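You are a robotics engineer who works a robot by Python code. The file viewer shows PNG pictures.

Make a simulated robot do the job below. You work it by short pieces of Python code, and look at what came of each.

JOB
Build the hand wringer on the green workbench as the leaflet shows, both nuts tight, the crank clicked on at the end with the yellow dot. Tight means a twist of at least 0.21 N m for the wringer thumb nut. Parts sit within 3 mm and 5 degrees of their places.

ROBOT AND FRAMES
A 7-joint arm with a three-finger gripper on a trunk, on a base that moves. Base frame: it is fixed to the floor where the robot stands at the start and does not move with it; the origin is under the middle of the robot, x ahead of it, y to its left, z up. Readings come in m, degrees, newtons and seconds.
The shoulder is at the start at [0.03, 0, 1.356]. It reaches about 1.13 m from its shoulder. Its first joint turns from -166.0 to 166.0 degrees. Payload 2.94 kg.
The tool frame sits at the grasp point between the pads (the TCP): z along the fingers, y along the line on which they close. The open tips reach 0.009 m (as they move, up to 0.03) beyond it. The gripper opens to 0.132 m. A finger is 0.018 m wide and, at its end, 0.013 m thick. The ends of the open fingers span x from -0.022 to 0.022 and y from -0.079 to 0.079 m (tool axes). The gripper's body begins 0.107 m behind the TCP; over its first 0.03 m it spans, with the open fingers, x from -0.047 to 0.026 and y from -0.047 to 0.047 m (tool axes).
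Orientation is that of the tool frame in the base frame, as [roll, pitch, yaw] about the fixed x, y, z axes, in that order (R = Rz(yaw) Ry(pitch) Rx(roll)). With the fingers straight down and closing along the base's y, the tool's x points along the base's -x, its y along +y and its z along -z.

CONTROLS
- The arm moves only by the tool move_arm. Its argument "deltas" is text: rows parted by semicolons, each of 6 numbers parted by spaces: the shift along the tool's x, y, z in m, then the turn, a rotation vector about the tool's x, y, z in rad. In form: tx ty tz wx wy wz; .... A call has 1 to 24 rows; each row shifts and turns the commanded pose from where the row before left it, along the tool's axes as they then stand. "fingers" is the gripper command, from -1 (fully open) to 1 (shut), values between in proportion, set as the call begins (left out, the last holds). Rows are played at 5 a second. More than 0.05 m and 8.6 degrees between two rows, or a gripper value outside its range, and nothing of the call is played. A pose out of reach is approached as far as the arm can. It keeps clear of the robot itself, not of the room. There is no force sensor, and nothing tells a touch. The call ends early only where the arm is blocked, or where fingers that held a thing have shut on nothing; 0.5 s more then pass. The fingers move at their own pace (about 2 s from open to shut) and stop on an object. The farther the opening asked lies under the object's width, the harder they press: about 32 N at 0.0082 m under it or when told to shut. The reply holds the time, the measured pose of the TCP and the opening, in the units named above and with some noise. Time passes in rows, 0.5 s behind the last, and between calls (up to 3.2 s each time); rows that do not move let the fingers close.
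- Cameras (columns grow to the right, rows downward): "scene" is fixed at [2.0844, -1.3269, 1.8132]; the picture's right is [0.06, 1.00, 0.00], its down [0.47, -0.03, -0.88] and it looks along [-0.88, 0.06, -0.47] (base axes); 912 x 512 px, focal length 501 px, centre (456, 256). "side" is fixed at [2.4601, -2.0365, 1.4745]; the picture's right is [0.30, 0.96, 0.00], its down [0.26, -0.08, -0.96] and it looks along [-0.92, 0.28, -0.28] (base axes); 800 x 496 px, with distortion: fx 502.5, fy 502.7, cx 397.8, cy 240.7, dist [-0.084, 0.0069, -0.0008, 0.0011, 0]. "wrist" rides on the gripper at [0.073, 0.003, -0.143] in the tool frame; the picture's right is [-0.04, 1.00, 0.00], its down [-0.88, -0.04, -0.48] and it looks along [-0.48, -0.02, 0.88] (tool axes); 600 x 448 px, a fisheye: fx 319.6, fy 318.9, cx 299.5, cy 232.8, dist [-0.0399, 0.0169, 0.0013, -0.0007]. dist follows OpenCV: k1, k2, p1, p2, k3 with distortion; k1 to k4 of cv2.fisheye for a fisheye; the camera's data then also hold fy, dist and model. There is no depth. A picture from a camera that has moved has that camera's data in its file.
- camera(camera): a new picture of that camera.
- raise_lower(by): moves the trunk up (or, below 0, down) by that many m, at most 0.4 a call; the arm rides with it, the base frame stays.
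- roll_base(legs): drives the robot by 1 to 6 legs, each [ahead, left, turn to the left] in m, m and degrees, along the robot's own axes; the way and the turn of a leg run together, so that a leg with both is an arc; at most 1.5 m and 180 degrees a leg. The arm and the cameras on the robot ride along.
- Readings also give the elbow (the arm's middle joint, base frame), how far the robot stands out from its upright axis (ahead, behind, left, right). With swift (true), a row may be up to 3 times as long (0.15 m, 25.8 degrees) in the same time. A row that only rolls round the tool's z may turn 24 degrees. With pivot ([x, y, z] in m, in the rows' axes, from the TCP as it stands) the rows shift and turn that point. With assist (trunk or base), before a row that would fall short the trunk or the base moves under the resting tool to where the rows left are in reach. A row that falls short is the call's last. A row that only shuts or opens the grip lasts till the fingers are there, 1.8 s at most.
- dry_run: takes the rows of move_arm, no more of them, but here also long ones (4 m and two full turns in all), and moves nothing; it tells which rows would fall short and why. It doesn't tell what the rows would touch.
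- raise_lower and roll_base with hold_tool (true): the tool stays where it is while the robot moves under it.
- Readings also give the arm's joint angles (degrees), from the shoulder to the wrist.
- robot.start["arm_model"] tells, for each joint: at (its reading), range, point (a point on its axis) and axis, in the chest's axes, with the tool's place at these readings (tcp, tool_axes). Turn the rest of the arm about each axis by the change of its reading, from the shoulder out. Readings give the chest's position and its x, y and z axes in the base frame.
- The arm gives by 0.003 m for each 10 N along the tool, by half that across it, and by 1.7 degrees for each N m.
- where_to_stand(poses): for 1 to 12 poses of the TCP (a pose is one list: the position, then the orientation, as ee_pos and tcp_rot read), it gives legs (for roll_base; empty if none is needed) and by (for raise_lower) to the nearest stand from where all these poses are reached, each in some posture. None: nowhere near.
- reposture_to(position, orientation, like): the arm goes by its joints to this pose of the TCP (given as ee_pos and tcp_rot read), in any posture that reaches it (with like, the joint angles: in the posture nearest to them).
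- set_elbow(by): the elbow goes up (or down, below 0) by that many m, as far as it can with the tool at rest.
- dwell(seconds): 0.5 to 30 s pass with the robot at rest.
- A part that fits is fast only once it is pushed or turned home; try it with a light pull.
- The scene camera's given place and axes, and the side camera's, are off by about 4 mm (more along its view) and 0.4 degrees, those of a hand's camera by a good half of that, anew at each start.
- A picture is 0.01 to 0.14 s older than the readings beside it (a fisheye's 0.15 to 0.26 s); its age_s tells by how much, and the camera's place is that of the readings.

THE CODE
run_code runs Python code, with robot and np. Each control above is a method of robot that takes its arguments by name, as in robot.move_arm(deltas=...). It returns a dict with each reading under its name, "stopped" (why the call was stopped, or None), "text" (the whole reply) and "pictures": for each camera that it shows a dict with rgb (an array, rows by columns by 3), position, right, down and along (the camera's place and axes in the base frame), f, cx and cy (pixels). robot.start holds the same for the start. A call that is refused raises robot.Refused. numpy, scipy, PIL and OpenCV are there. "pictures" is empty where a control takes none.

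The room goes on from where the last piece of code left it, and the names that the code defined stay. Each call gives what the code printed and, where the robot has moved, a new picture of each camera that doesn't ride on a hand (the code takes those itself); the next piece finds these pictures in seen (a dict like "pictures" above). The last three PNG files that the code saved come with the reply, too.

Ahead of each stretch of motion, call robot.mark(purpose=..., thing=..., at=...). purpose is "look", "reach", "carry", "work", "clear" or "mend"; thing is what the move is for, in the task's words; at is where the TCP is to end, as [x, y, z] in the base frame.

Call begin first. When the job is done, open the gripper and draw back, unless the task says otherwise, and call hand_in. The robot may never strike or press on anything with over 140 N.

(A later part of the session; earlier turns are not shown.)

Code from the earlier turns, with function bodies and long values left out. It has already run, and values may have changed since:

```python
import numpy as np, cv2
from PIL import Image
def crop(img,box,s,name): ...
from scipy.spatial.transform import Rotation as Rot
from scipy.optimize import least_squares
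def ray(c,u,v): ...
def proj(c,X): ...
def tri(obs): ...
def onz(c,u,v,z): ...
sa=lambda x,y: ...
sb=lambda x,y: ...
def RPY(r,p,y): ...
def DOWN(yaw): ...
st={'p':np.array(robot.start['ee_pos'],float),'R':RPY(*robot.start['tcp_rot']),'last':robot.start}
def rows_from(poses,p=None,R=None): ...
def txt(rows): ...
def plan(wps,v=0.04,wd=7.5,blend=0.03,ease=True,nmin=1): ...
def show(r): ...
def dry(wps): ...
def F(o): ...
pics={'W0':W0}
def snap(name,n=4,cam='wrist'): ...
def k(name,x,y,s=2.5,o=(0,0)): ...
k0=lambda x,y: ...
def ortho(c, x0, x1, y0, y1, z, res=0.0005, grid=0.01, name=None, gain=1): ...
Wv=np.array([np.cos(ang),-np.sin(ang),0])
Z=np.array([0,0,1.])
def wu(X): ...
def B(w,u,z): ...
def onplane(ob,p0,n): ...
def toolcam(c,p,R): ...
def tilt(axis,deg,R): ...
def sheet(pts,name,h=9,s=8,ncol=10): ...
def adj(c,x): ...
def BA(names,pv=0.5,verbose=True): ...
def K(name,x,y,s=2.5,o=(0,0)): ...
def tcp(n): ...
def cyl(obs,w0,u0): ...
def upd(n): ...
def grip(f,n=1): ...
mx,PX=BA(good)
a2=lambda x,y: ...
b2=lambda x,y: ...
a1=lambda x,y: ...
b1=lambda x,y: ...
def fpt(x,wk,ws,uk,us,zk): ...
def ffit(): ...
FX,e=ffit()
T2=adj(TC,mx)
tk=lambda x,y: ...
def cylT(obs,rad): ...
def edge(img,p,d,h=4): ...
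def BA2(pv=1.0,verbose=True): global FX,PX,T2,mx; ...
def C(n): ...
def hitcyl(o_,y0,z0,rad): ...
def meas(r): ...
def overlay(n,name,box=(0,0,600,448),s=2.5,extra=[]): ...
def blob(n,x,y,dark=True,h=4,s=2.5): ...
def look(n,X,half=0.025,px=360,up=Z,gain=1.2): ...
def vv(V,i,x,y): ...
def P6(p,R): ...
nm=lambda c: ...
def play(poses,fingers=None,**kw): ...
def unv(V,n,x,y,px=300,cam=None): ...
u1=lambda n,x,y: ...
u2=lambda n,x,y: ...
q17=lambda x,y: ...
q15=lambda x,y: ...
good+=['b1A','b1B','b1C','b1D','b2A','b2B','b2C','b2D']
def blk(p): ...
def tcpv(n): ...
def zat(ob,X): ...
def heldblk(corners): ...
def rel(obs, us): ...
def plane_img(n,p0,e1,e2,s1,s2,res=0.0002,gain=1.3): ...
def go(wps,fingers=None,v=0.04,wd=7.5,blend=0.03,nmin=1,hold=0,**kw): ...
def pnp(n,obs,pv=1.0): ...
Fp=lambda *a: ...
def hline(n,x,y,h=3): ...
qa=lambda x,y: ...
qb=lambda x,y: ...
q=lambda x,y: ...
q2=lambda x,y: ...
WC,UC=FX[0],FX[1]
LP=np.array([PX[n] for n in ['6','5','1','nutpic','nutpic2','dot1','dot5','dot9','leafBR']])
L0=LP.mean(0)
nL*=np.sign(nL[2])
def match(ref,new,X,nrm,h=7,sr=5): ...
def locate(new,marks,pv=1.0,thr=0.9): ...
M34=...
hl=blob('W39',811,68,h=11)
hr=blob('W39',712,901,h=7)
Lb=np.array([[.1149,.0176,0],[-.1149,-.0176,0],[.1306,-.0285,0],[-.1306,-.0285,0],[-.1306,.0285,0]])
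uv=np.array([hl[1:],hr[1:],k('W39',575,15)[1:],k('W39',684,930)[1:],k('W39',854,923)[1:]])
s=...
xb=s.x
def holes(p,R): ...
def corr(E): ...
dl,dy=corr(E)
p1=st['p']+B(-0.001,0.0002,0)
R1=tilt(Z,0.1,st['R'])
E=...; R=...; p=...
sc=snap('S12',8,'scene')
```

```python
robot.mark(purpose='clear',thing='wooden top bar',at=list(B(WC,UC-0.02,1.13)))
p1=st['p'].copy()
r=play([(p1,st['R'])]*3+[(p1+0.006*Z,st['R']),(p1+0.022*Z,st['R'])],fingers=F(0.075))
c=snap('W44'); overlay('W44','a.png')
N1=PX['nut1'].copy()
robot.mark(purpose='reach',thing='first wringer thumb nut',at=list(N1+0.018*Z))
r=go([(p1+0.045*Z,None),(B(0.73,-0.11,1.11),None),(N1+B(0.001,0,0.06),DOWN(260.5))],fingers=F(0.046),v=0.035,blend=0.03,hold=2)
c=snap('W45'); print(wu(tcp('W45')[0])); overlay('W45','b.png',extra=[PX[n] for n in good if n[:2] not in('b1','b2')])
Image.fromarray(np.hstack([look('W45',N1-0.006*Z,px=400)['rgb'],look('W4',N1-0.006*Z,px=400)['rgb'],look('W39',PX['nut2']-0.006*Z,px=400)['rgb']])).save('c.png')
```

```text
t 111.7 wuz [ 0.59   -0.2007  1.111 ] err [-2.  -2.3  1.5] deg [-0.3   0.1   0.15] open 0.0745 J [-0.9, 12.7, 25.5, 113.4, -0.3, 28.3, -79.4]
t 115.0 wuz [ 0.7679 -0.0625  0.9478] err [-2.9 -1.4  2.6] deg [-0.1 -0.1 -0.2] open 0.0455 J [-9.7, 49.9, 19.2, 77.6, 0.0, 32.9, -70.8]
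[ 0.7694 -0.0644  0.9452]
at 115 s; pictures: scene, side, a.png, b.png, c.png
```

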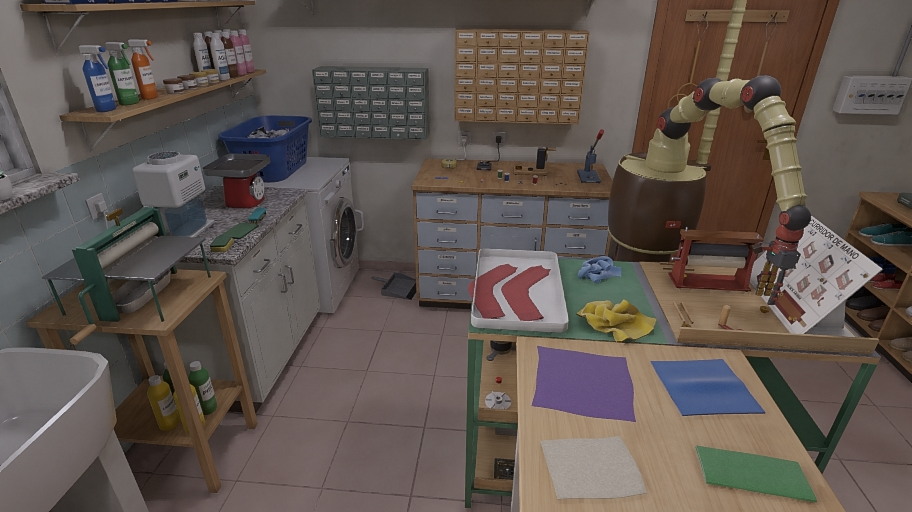

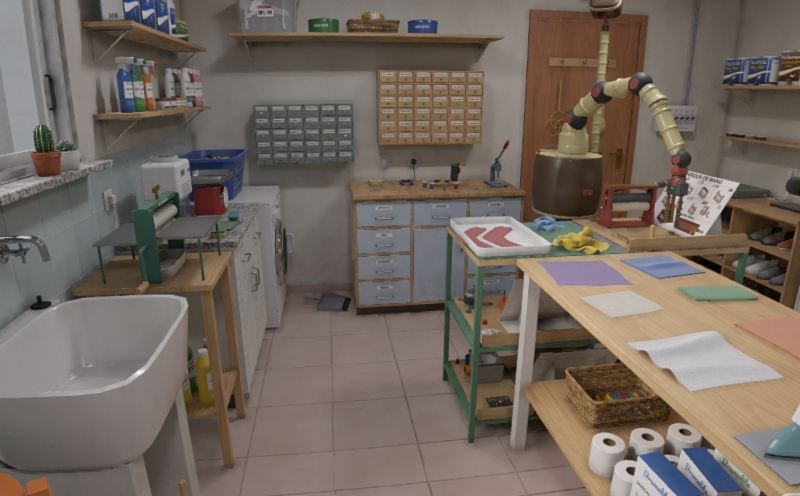

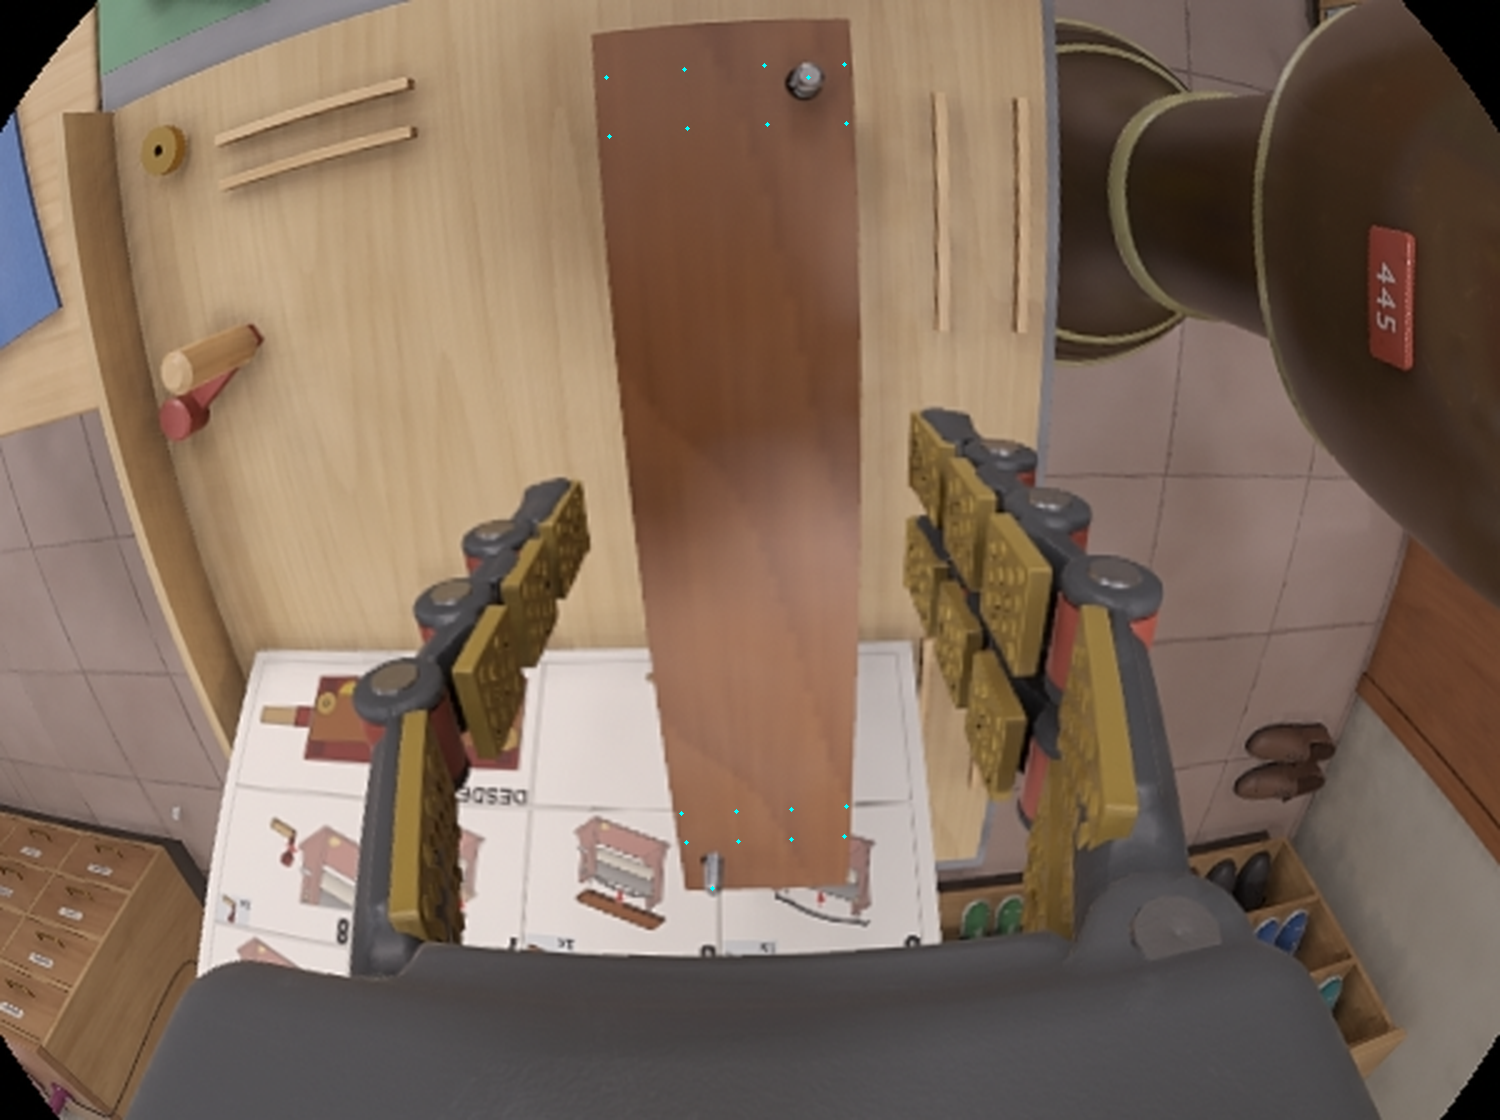

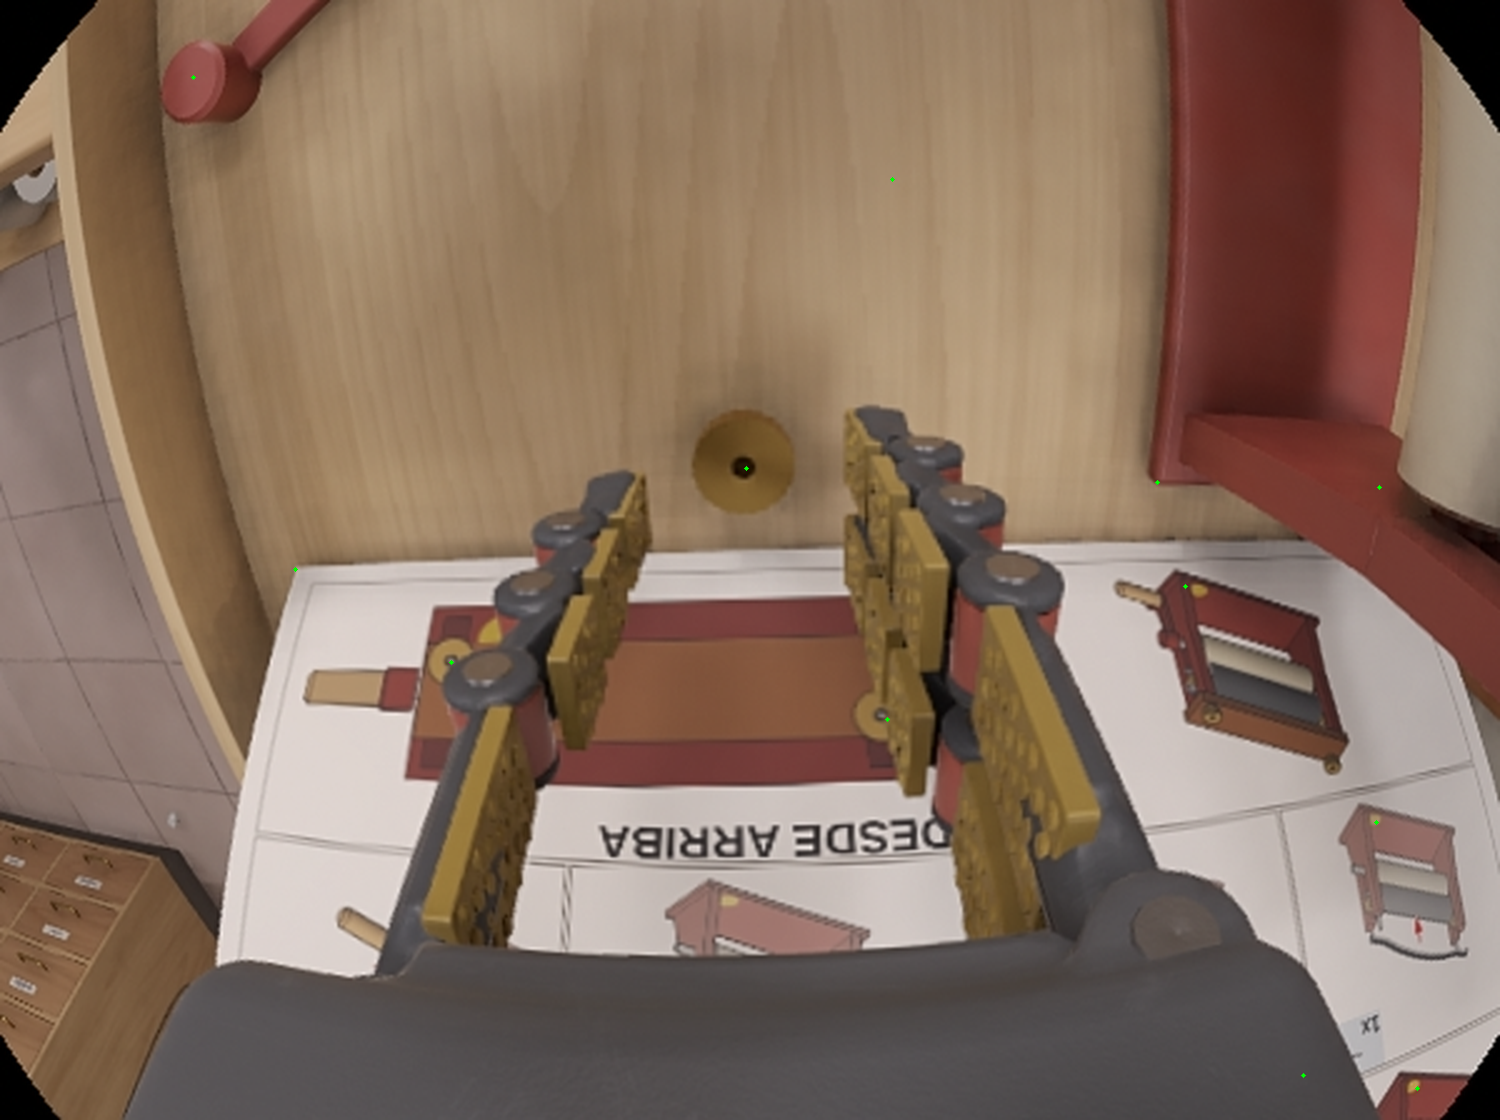

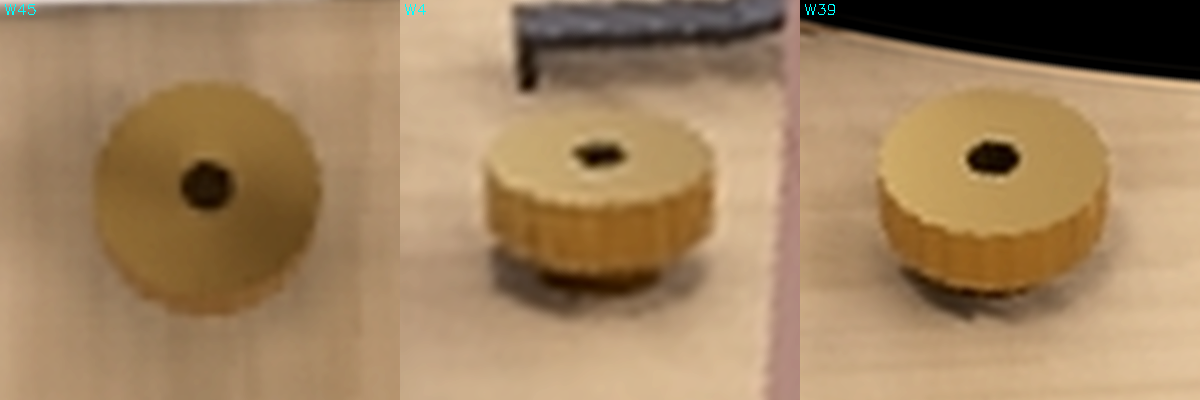

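```python
q=lambda x,y:k('W45',x,y)
h45=blob('W45',744,468,h=7)
p,R=pnp('W45',[(PX['nut1'],h45),(PX['nutpic2'],q(451,660)),(PX['hub'],q(192,80)),(PX['dot5'],q(1376,822)),(PX['leafBR'],q(297,567))])
print(wu(p)); dl=N1+0.018*Z-p; print(wu(dl))
assert np.linalg.norm(dl[:2])<0.005
r=go([(st['p']+dl*[0.8,0.8,1],None)],v=0.016)
r=grip(1.0)
c=snap('W46'); crop(c['rgb'],(250,150,350,250),10,'a.png')
SR=Fp('p',1,'m',1,'p'); SL=Fp('p',-1,'m',-1,'p')
if 0.025<r['opening']<0.031:
    robot.mark(purpose='carry',thing='first wringer thumb nut',at=list(SR+0.03*Z))
    st['off']=B(-0.001,-0.0012,0.0005)
    r=go([(st['p']+0.06*Z,None),(B(0.70,-0.075,1.14),DOWN(325)),(SR+0.056*Z-st['off'],DOWN(350.5)),(SR+0.043*Z-st['off'],None)],v=0.03,wd=8.3,blend=0.03,hold=3)
    c=snap('W47'); print(wu(tcp('W47')[0])); overlay('W47','b.png'); overlay('W47','c.png',(250,140,350,250),10); print(r['text'])
```

```text
W45 pnp [ 2.5 -0.1 -0.5 -3.4 -7.9 -0.1] [ 0.1 -0.1 -0.1  0.2  0.2 -0.1 -0.1 -0.1 -0.2  0.2]
[ 0.7681 -0.0642  0.9458]
[ 0.0016  0.0031 -0.0425]
t 116.2 wuz [ 0.7711 -0.0606  0.9029] err [-1.  -1.9  0.2] deg [-0.1 -0.1 -0.2] open 0.0454 J [-10.0, 54.7, 19.7, 74.1, 0.0, 31.1, -70.5]
t 117.4 wuz [ 0.7712 -0.0607  0.903 ] err [-0.8 -2.1  0.3] deg [-0.2  0.  -0.2] open 0.0267 J [-10.0, 54.8, 19.6, 73.9, -0.2, 31.4, -70.3]
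t 121.2 wuz [ 0.6097 -0.0665  1.1264] err [ 0.3 -0.5 -0.8] deg [0.  0.  0.2] open 0.0267 J [-15.1, 17.8, 21.4, 106.5, 0.1, 33.9, -155.8]
[ 0.61   -0.0681  1.1271]
clock: 121.2
ee_pos: [0.5904, -0.1662, 1.1264]
tcp_rot: [-180.0, 0.0, -9.3]
opening: 0.0267
joint angles: [-15.1, 17.8, 21.4, 106.5, 0.1, 33.9, -155.8]
elbow: [0.3277, -0.2377, 1.7164]
joints allow a turn about the tool's z of: [320.0, -10.0]
trunk travel left (down, up): [-0.42, 0.12]
robot x, y, heading: [0.0615, -0.3032, -0.2]
stands out: [0.622, 0.27, 0.27, 0.27]
chest position: [0.0677, -0.2975, 1.3551]
chest axes: [[1.0, -0.004, -0.004], [0.004, 1.0, -0.0019], [0.004, 0.0019, 1.0]]
at 121 s; pictures: scene, side, a.png, b.png, c.png
```

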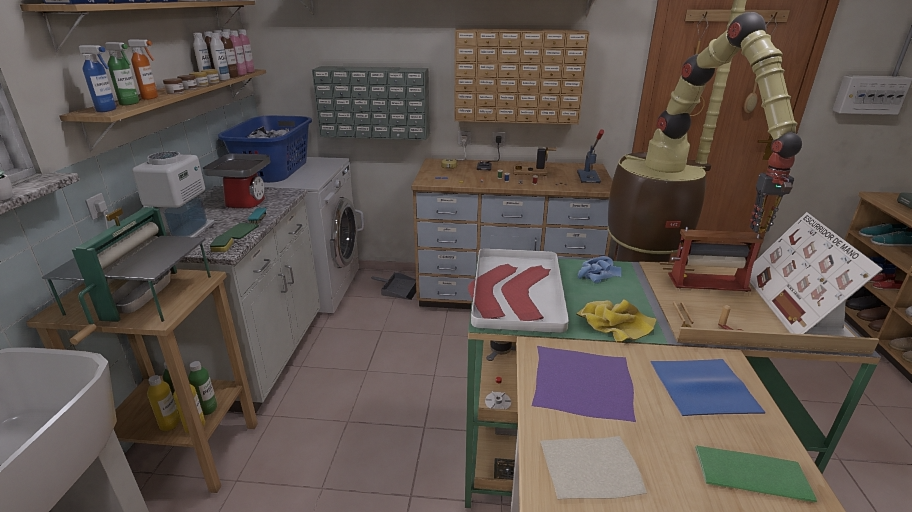

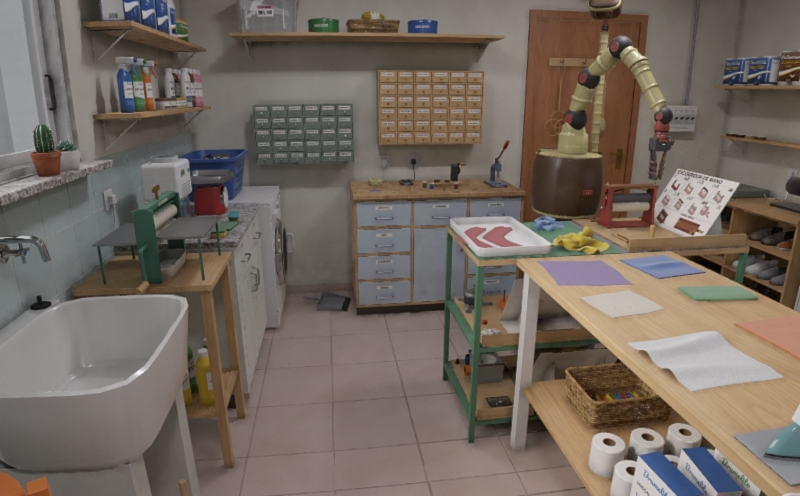

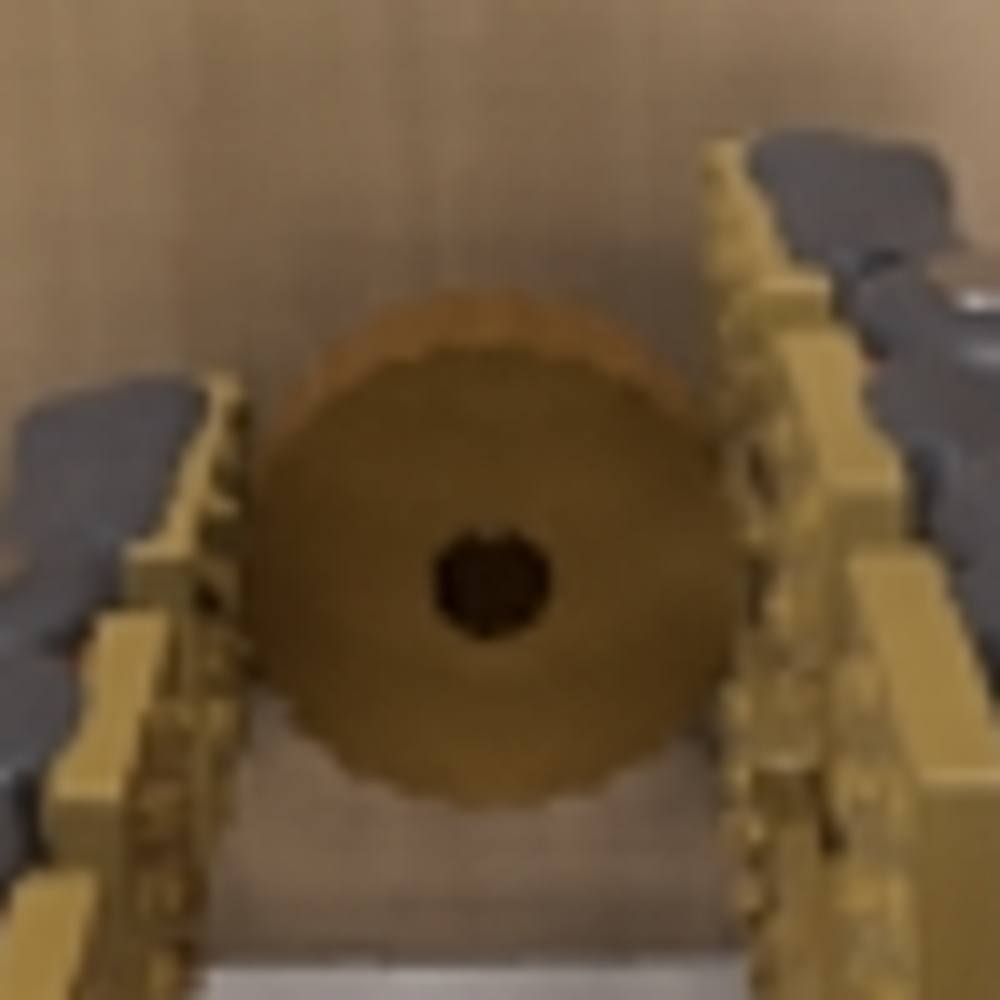

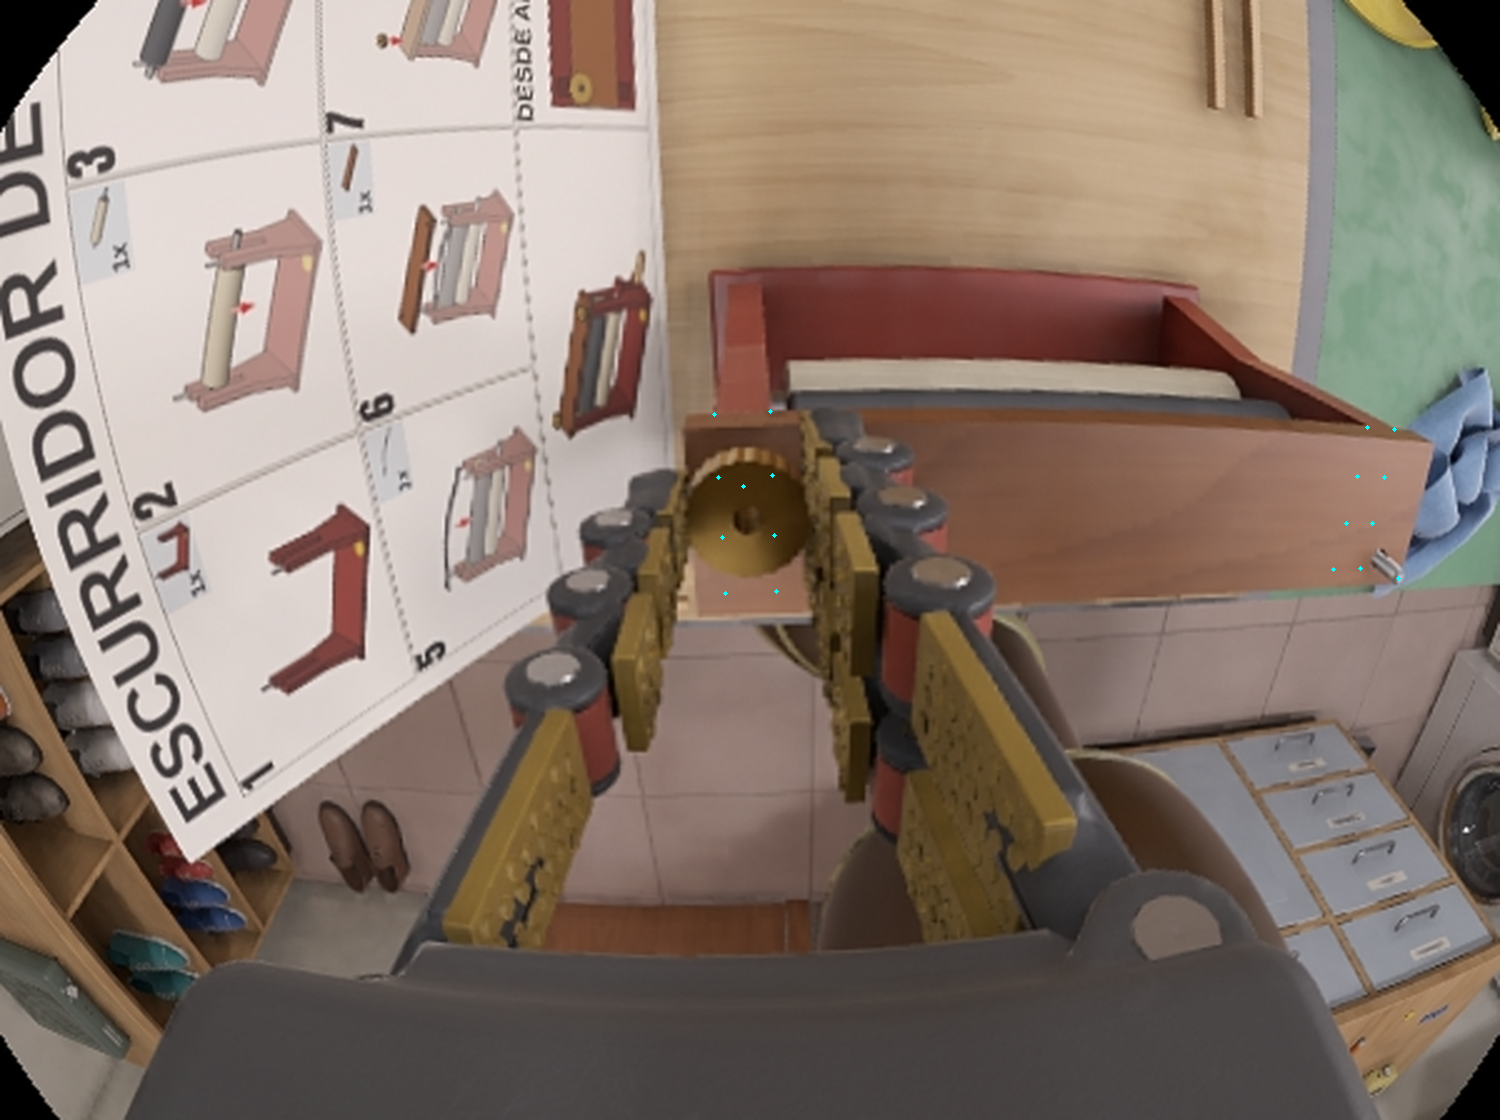

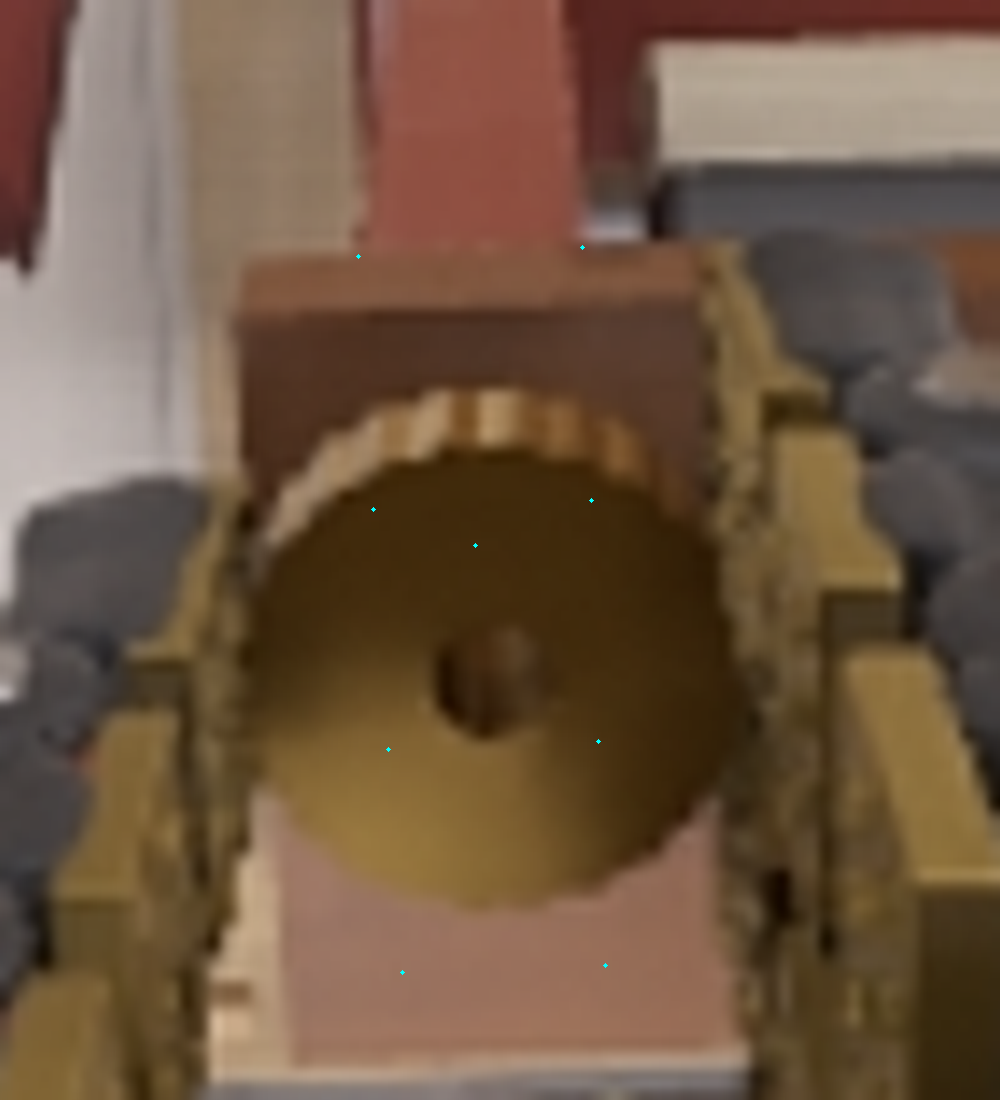

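```python
p,R=locate('W44',M34)
BC={n:onz(*K('W44',x,y),1.071) for n,x,y in [('L+',592,36),('L-',849,19),('R+',687,889),('R-',849,883)]}
for n,X in BC.items(): print(n,wu(X))
print('stud',wu(onz(*K('W44',807,77),FX[11])),wu(onz(*K('W44',713,887),FX[11])))
p43,R43=tcpv('W43'); BC2={n:p43+R43.apply(Rot.from_rotvec(xb[3:]).apply(v)+xb[:3]) for n,v in [('L+',[.1306,-.0285,0]),('L-',[.1306,.0285,0]),('R+',[-.1306,-.0285,0]),('R-',[-.1306,.0285,0])]}
for n,X in BC2.items(): print(n,wu(X))
g=cv2.cvtColor(pics['W27']['rgb'],cv2.COLOR_RGB2GRAY); mask=np.zeros_like(g); cv2.fillPoly(mask,[(np.array([[850,190],[1470,270],[1470,480],[1280,900],[1130,760],[1000,560],[880,380]])/2.5).astype(np.int32)],255)
ML=[('W27',onplane((C('W27'),*f[0]),L0,nL),nL) for f in cv2.goodFeaturesToTrack(g,45,0.02,12,mask=mask)]
p,R=locate('W47',ML); print(wu(p))
crop(np.hstack([pics['W47']['rgb'][125:255,262:322],pics['W47']['rgb'][125:255,530:590]]),(0,0,120,130),9,'a.png')
print('nut in tool',onz(T2,*blob('W46',748,521,h=9)[1:],0.018))
```

```text
18 of 22
W44 pnp [-0.2 -0.2  1.3  0.8 -0.3  1.6] [ 0.  -0.1 -0.1 -0.2 -0.2  0.2  0.   0.2 -0.1  0.   0.3 -0.2 -0.1  0.1
 -0.1 -0.1 -0.  -0.   0.  -0.   0.1 -0.2  0.1  0.   0.1  0.   0.1 -0.
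  0.   0.   0.   0.1 -0.1  0.  -0.   0.1]
L+ [ 0.6195 -0.3126  1.071 ]
L- [ 0.5626 -0.313   1.071 ]
R+ [ 0.6195 -0.0519  1.071 ]
R- [ 0.5624 -0.0518  1.071 ]
stud [ 0.5737 -0.2967  1.0847] [ 0.6085 -0.0692  1.0847]
L+ [ 0.62   -0.3126  1.0716]
L- [ 0.563  -0.3126  1.0719]
R+ [ 0.6202 -0.0514  1.0711]
R- [ 0.5632 -0.0514  1.0713]
45 of 45
W47 pnp [-0.1  3.9  0.9 11.7 -2.7  6.9] [ 0.   0.  -0.1  0.1  0.  -0.2  0.1 -0.  -0.1  0.1 -0.2  0.  -0.3  0.5
 -0.  -0.  -0.3  0.5 -0.2  0.2 -0.  -0.1 -0.2  0.2  0.  -0.1 -0.2  0.1
  0.5  0.2  0.  -0.2 -0.  -0.2 -0.1 -0.1  0.1 -0.3 -0.1 -0.3 -0.  -0.2
  0.1  0.2  0.2  0.  -0.1 -0.   0.3  0.2  0.  -0.3 -0.2 -0.1  0.2 -0.3
 -0.1 -0.2  0.  -0.1 -0.  -0.2 -0.  -0.4  0.2 -0.1  0.3  0.6  0.2  0.3
  0.2 -0.   0.2 -0.1  0.1  0.   0.2  0.2 -0.2  0.3 -0.3  0.3 -0.1 -0.
 -0.1  0.1  0.1  0.2  0.  -0.1]
[ 0.6079 -0.0676  1.1274]
nut in tool [-0.0004  0.0002  0.018 ]
at 121 s; pictures: a.png
```

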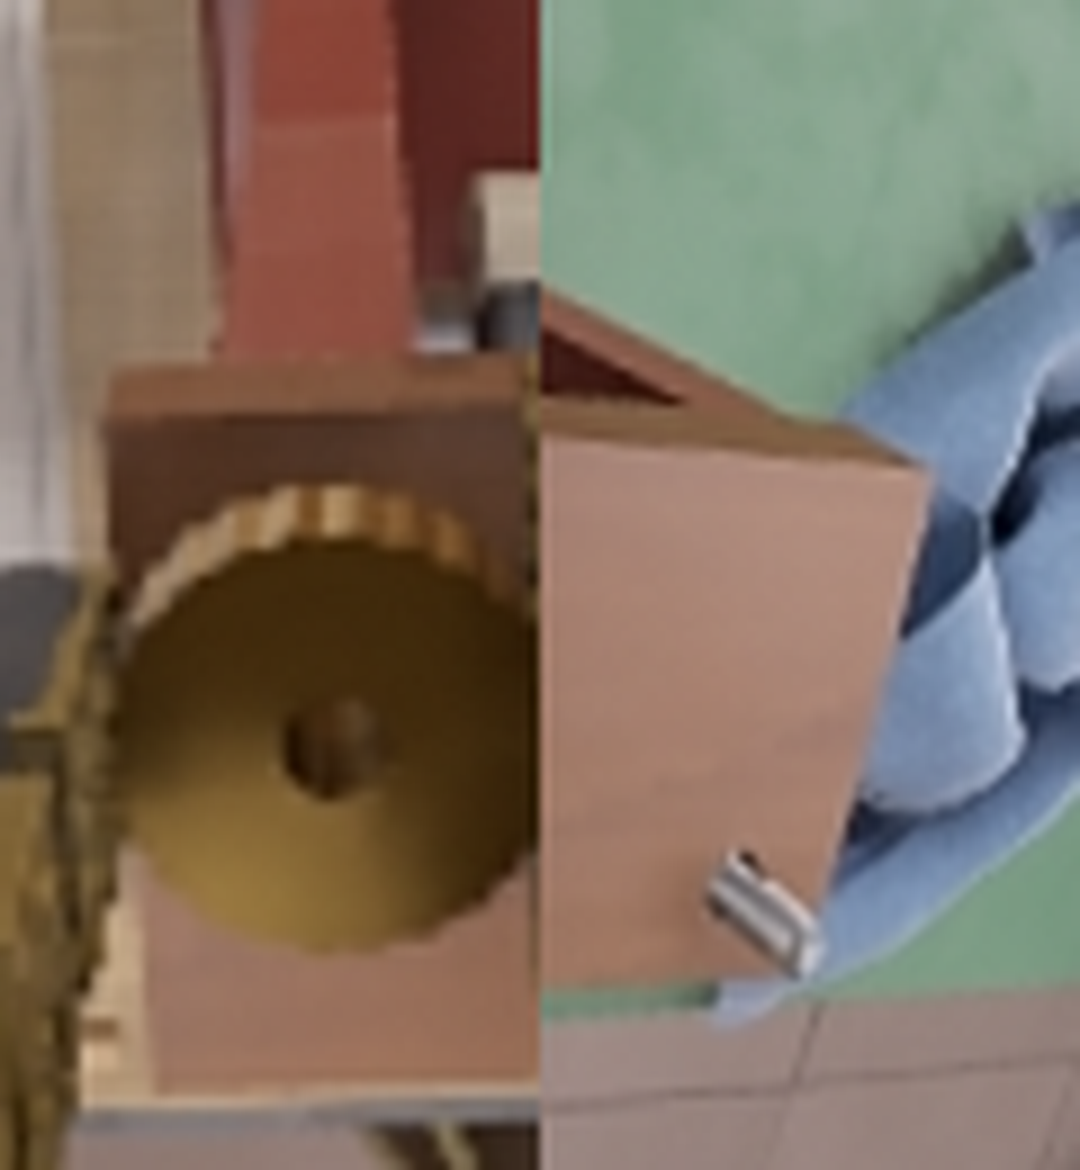

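```python
for n in BC: BC[n]=(BC[n]*2+BC2[n])/3
qa=lambda x,y:k('W47',x,y,9,(262,125)); qb=lambda x,y:k('W47',x-540,y,9,(530,125))
p,R=pnp('W47',[(BC['R+'],qa(104,424)),(BC['R-'],qa(158,1096)),(BC['L+'],qb(932,469)),(SL,qb(809,956)),(Fp('a',1,'o',1,'b'),qa(252,124)),(Fp('a',1,'i',1,'b'),qa(398,115)),(PX['nutpic'],k('W47',581,89)),(PX['dot1'],k('W47',360,549)),(PX['dot5'],k('W47',527,467))])
print(wu(p),wu(np.degrees((R*DOWN(350.5).inv()).as_rotvec())))
NH=np.array([-0.0002,0.0002,0.033]); print('stud - nut bottom',wu(SR-(p+R.apply(NH))))
sc=snap('S13',8,'scene'); crop(sc['rgb'],(735,205,785,255),18,'c.png')
sd_=snap('D3',8,'side'); crop(sd_['rgb'],(635,165,670,200),24,'b.png')
```

```text
W47 pnp [ 0.1  0.2  0.1  1.1 -1.8  1.9] [-0.   0.1  0.   0.5  0.   0.1 -0.1 -0.4  0.2  0.  -0.2  0.3  0.  -0.1
 -0.3 -0.2  0.3 -1.4]
[ 0.6099 -0.0679  1.127 ] [-0.034  -0.1426  0.0397]
stud - nut bottom [-0.0014  0.0009 -0.0093]
at 121 s; pictures: c.png, b.png
```

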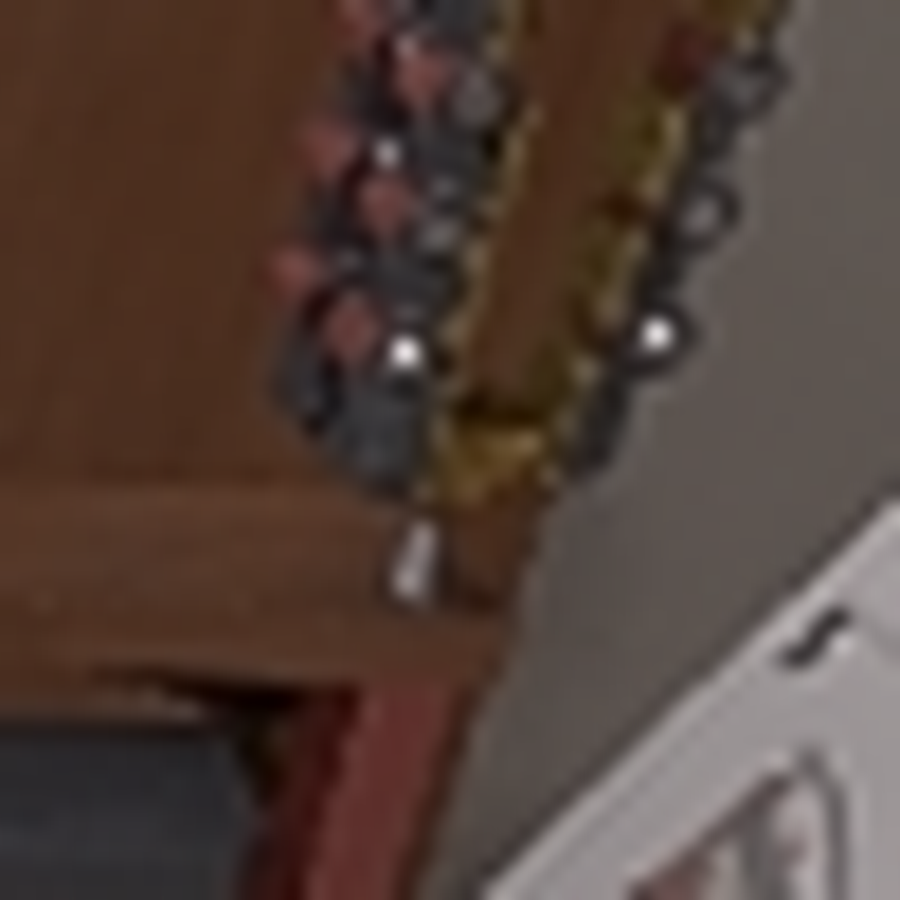

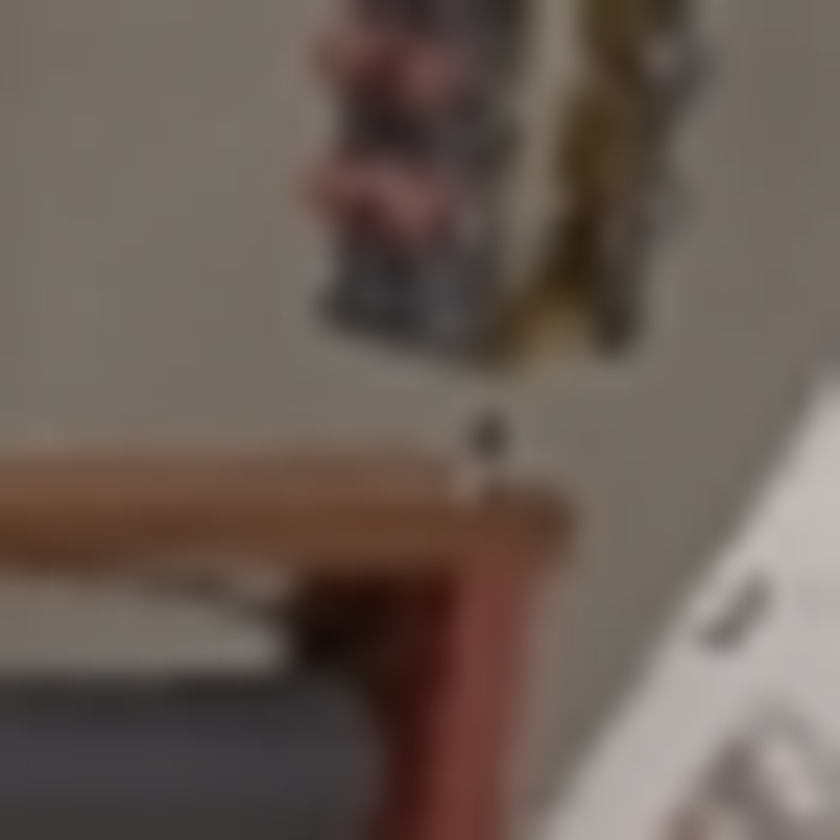

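```python
def leafmarks(ref,poly,n=20):
    g=cv2.cvtColor(pics[ref]['rgb'],cv2.COLOR_RGB2GRAY); mask=np.zeros_like(g); cv2.fillPoly(mask,[(np.array(poly)/2.5).astype(np.int32)],255)
    return [(ref,onplane((C(ref),*f[0]),L0,nL),nL) for f in cv2.goodFeaturesToTrack(g,n,0.02,25,mask=mask)]
M47=[('W47',BC[n],Z) for n in ['R+','L+']]*2+[('W47',SL,Z),('W47',Fp('a',1,'m',1,'b'),Wv),('W47',PX['baseRH'],Z),('W47',PX['baseLH'],Z)]+[('W47',onz(*K('W47',x,y),0.876),Z) for x,y in [(1217,105),(1255,114)]]+leafmarks('W47',[[80,50],[620,40],[620,420],[420,640],[200,800],[40,400]],12)
p1=st['p']+B(-0.0011,0.0007,-0.0075)
r=play([(st['p']*.4+p1*.6,st['R'])]+[(p1,st['R'])]*4)
c=snap('W48'); p,R=locate('W48',M47); e=SR-(p+R.apply(NH)); print('stud - nut bottom',wu(e)); overlay('W48','c.png',(250,140,350,260),10,extra=list(BC.values()))
```

```text
t 122.3 wuz [ 0.6084 -0.0669  1.1211] err [ 0.  -1.6  1.4] deg [-0.   0.1  0.1] open 0.0267 J [-15.2, 18.2, 21.8, 106.6, 0.1, 33.1, -155.7]
19 of 22
W48 pnp [0.7 1.9 0.5 1.1 1.  1.7] [ 0.  -0.1  0.  -0.1  0.1 -0.1 -0.2 -0.1  0.1  0.3 -0.   0.1 -0.   0.2
  0.1 -0.1 -0.   0.  -0.  -0.   0.  -0.1 -0.1 -0.1 -0.1 -0.1 -0.1  0.1
  0.1  0.1  0.   0.   0.1  0.   0.  -0.  -0.   0.2]
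stud - nut bottom [ 0.0007  0.0005 -0.0031]
at 122 s; pictures: scene, side, c.png
```

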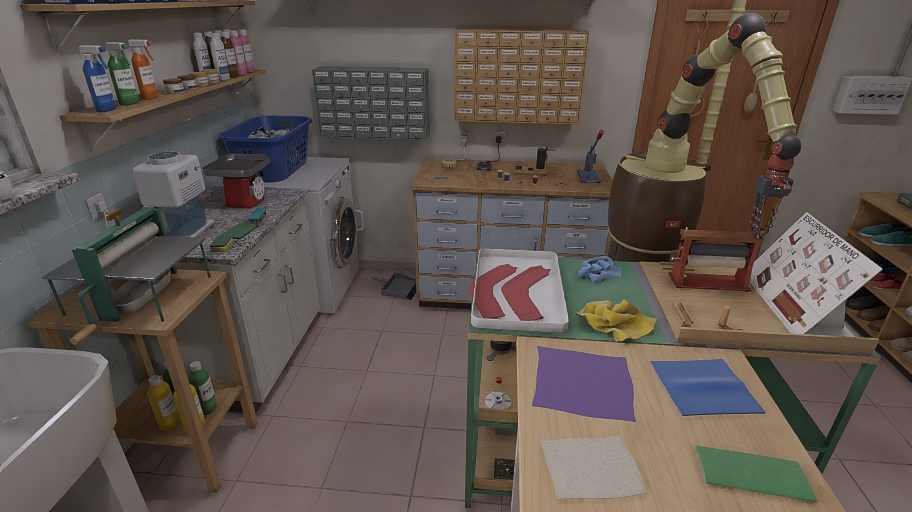

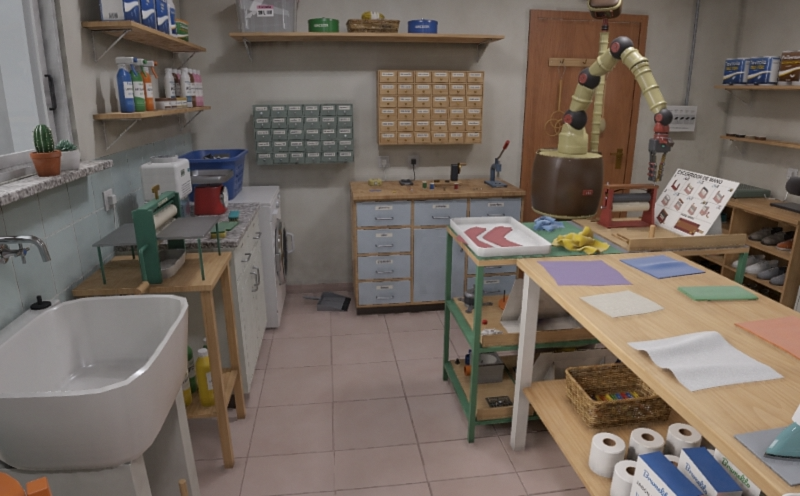

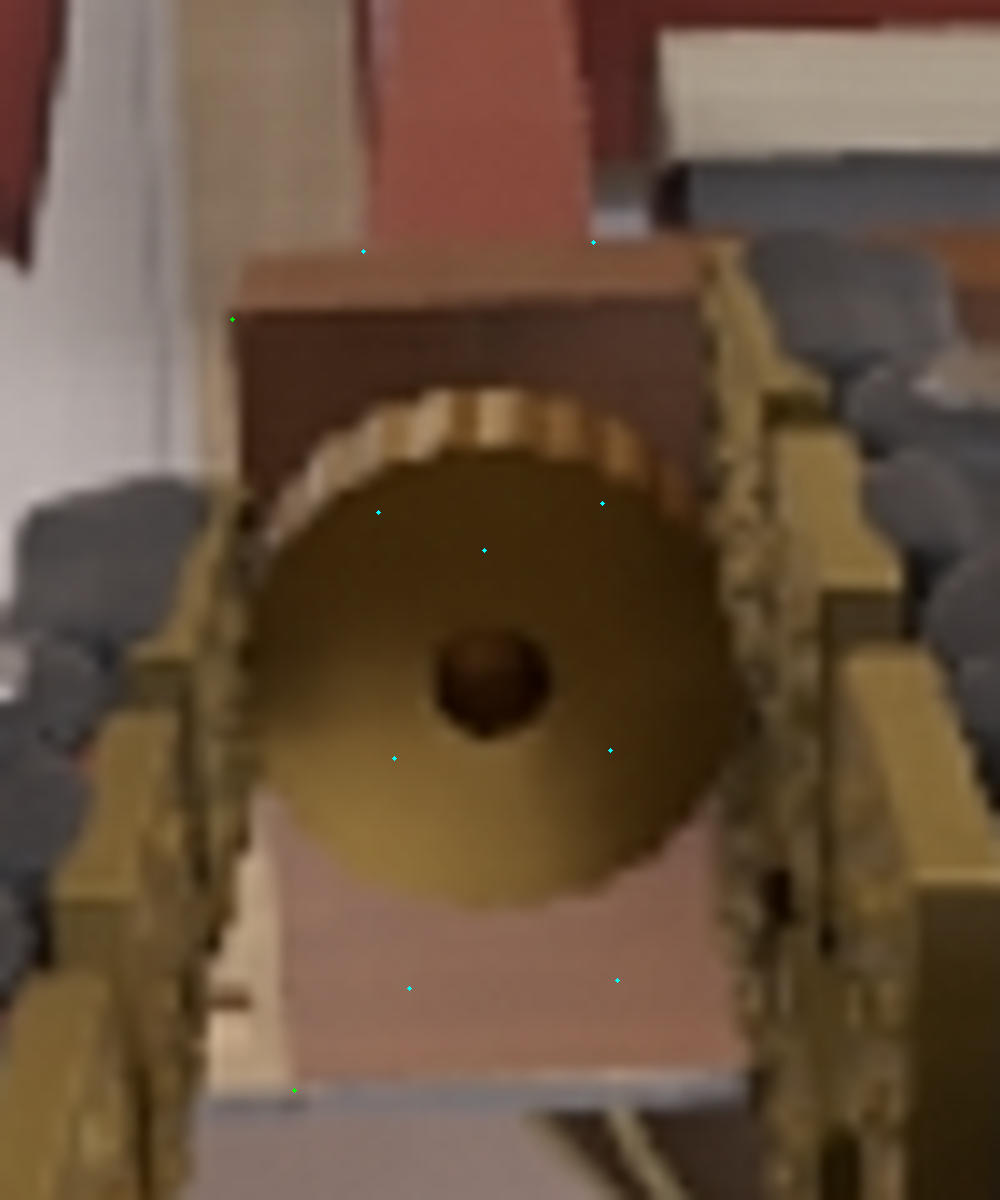

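```python
p1=st['p']+B(0.0005,0.0004,0)
r=play([(p1-Z*h,st['R']) for h in (0.001,0.003,0.005,0.007,0.007,0.007)])
c=snap('W49'); p,R=locate('W49',M47); e=SR-(p+R.apply(NH)); print('stud - nut bottom',wu(e),'cmd',wu(st['p']),'act',wu(p)); overlay('W49','c.png',(250,140,350,260),10,extra=list(BC.values()))
```

```text
t 123.6 wuz [ 0.6089 -0.0664  1.1141] err [ 0.1 -1.5  1.4] deg [0.  0.  0.1] open 0.0267 J [-15.3, 18.7, 22.2, 106.4, 0.1, 32.4, -155.6]
18 of 22
W49 pnp [ 0.8 -0.4 -1.3 -0.4 -0.2  1.3] [ 0.  -0.1  0.  -0.1  0.5 -0.2 -0.1  0.5  0.   0.1 -0.   0.1 -0.   0.
  0.1 -0.   0.   0.1 -0.  -0.1  0.1 -0.2 -0.1 -0.1 -0.   0.1 -0.   0.
  0.1 -0.  -0.   0.1 -0.   0.  -0.2 -0. ]
stud - nut bottom [ 0.0008 -0.0003  0.0036] cmd [ 0.6088 -0.0649  1.1127] act [ 0.6077 -0.0667  1.1141]
at 124 s; pictures: scene, side, c.png
```

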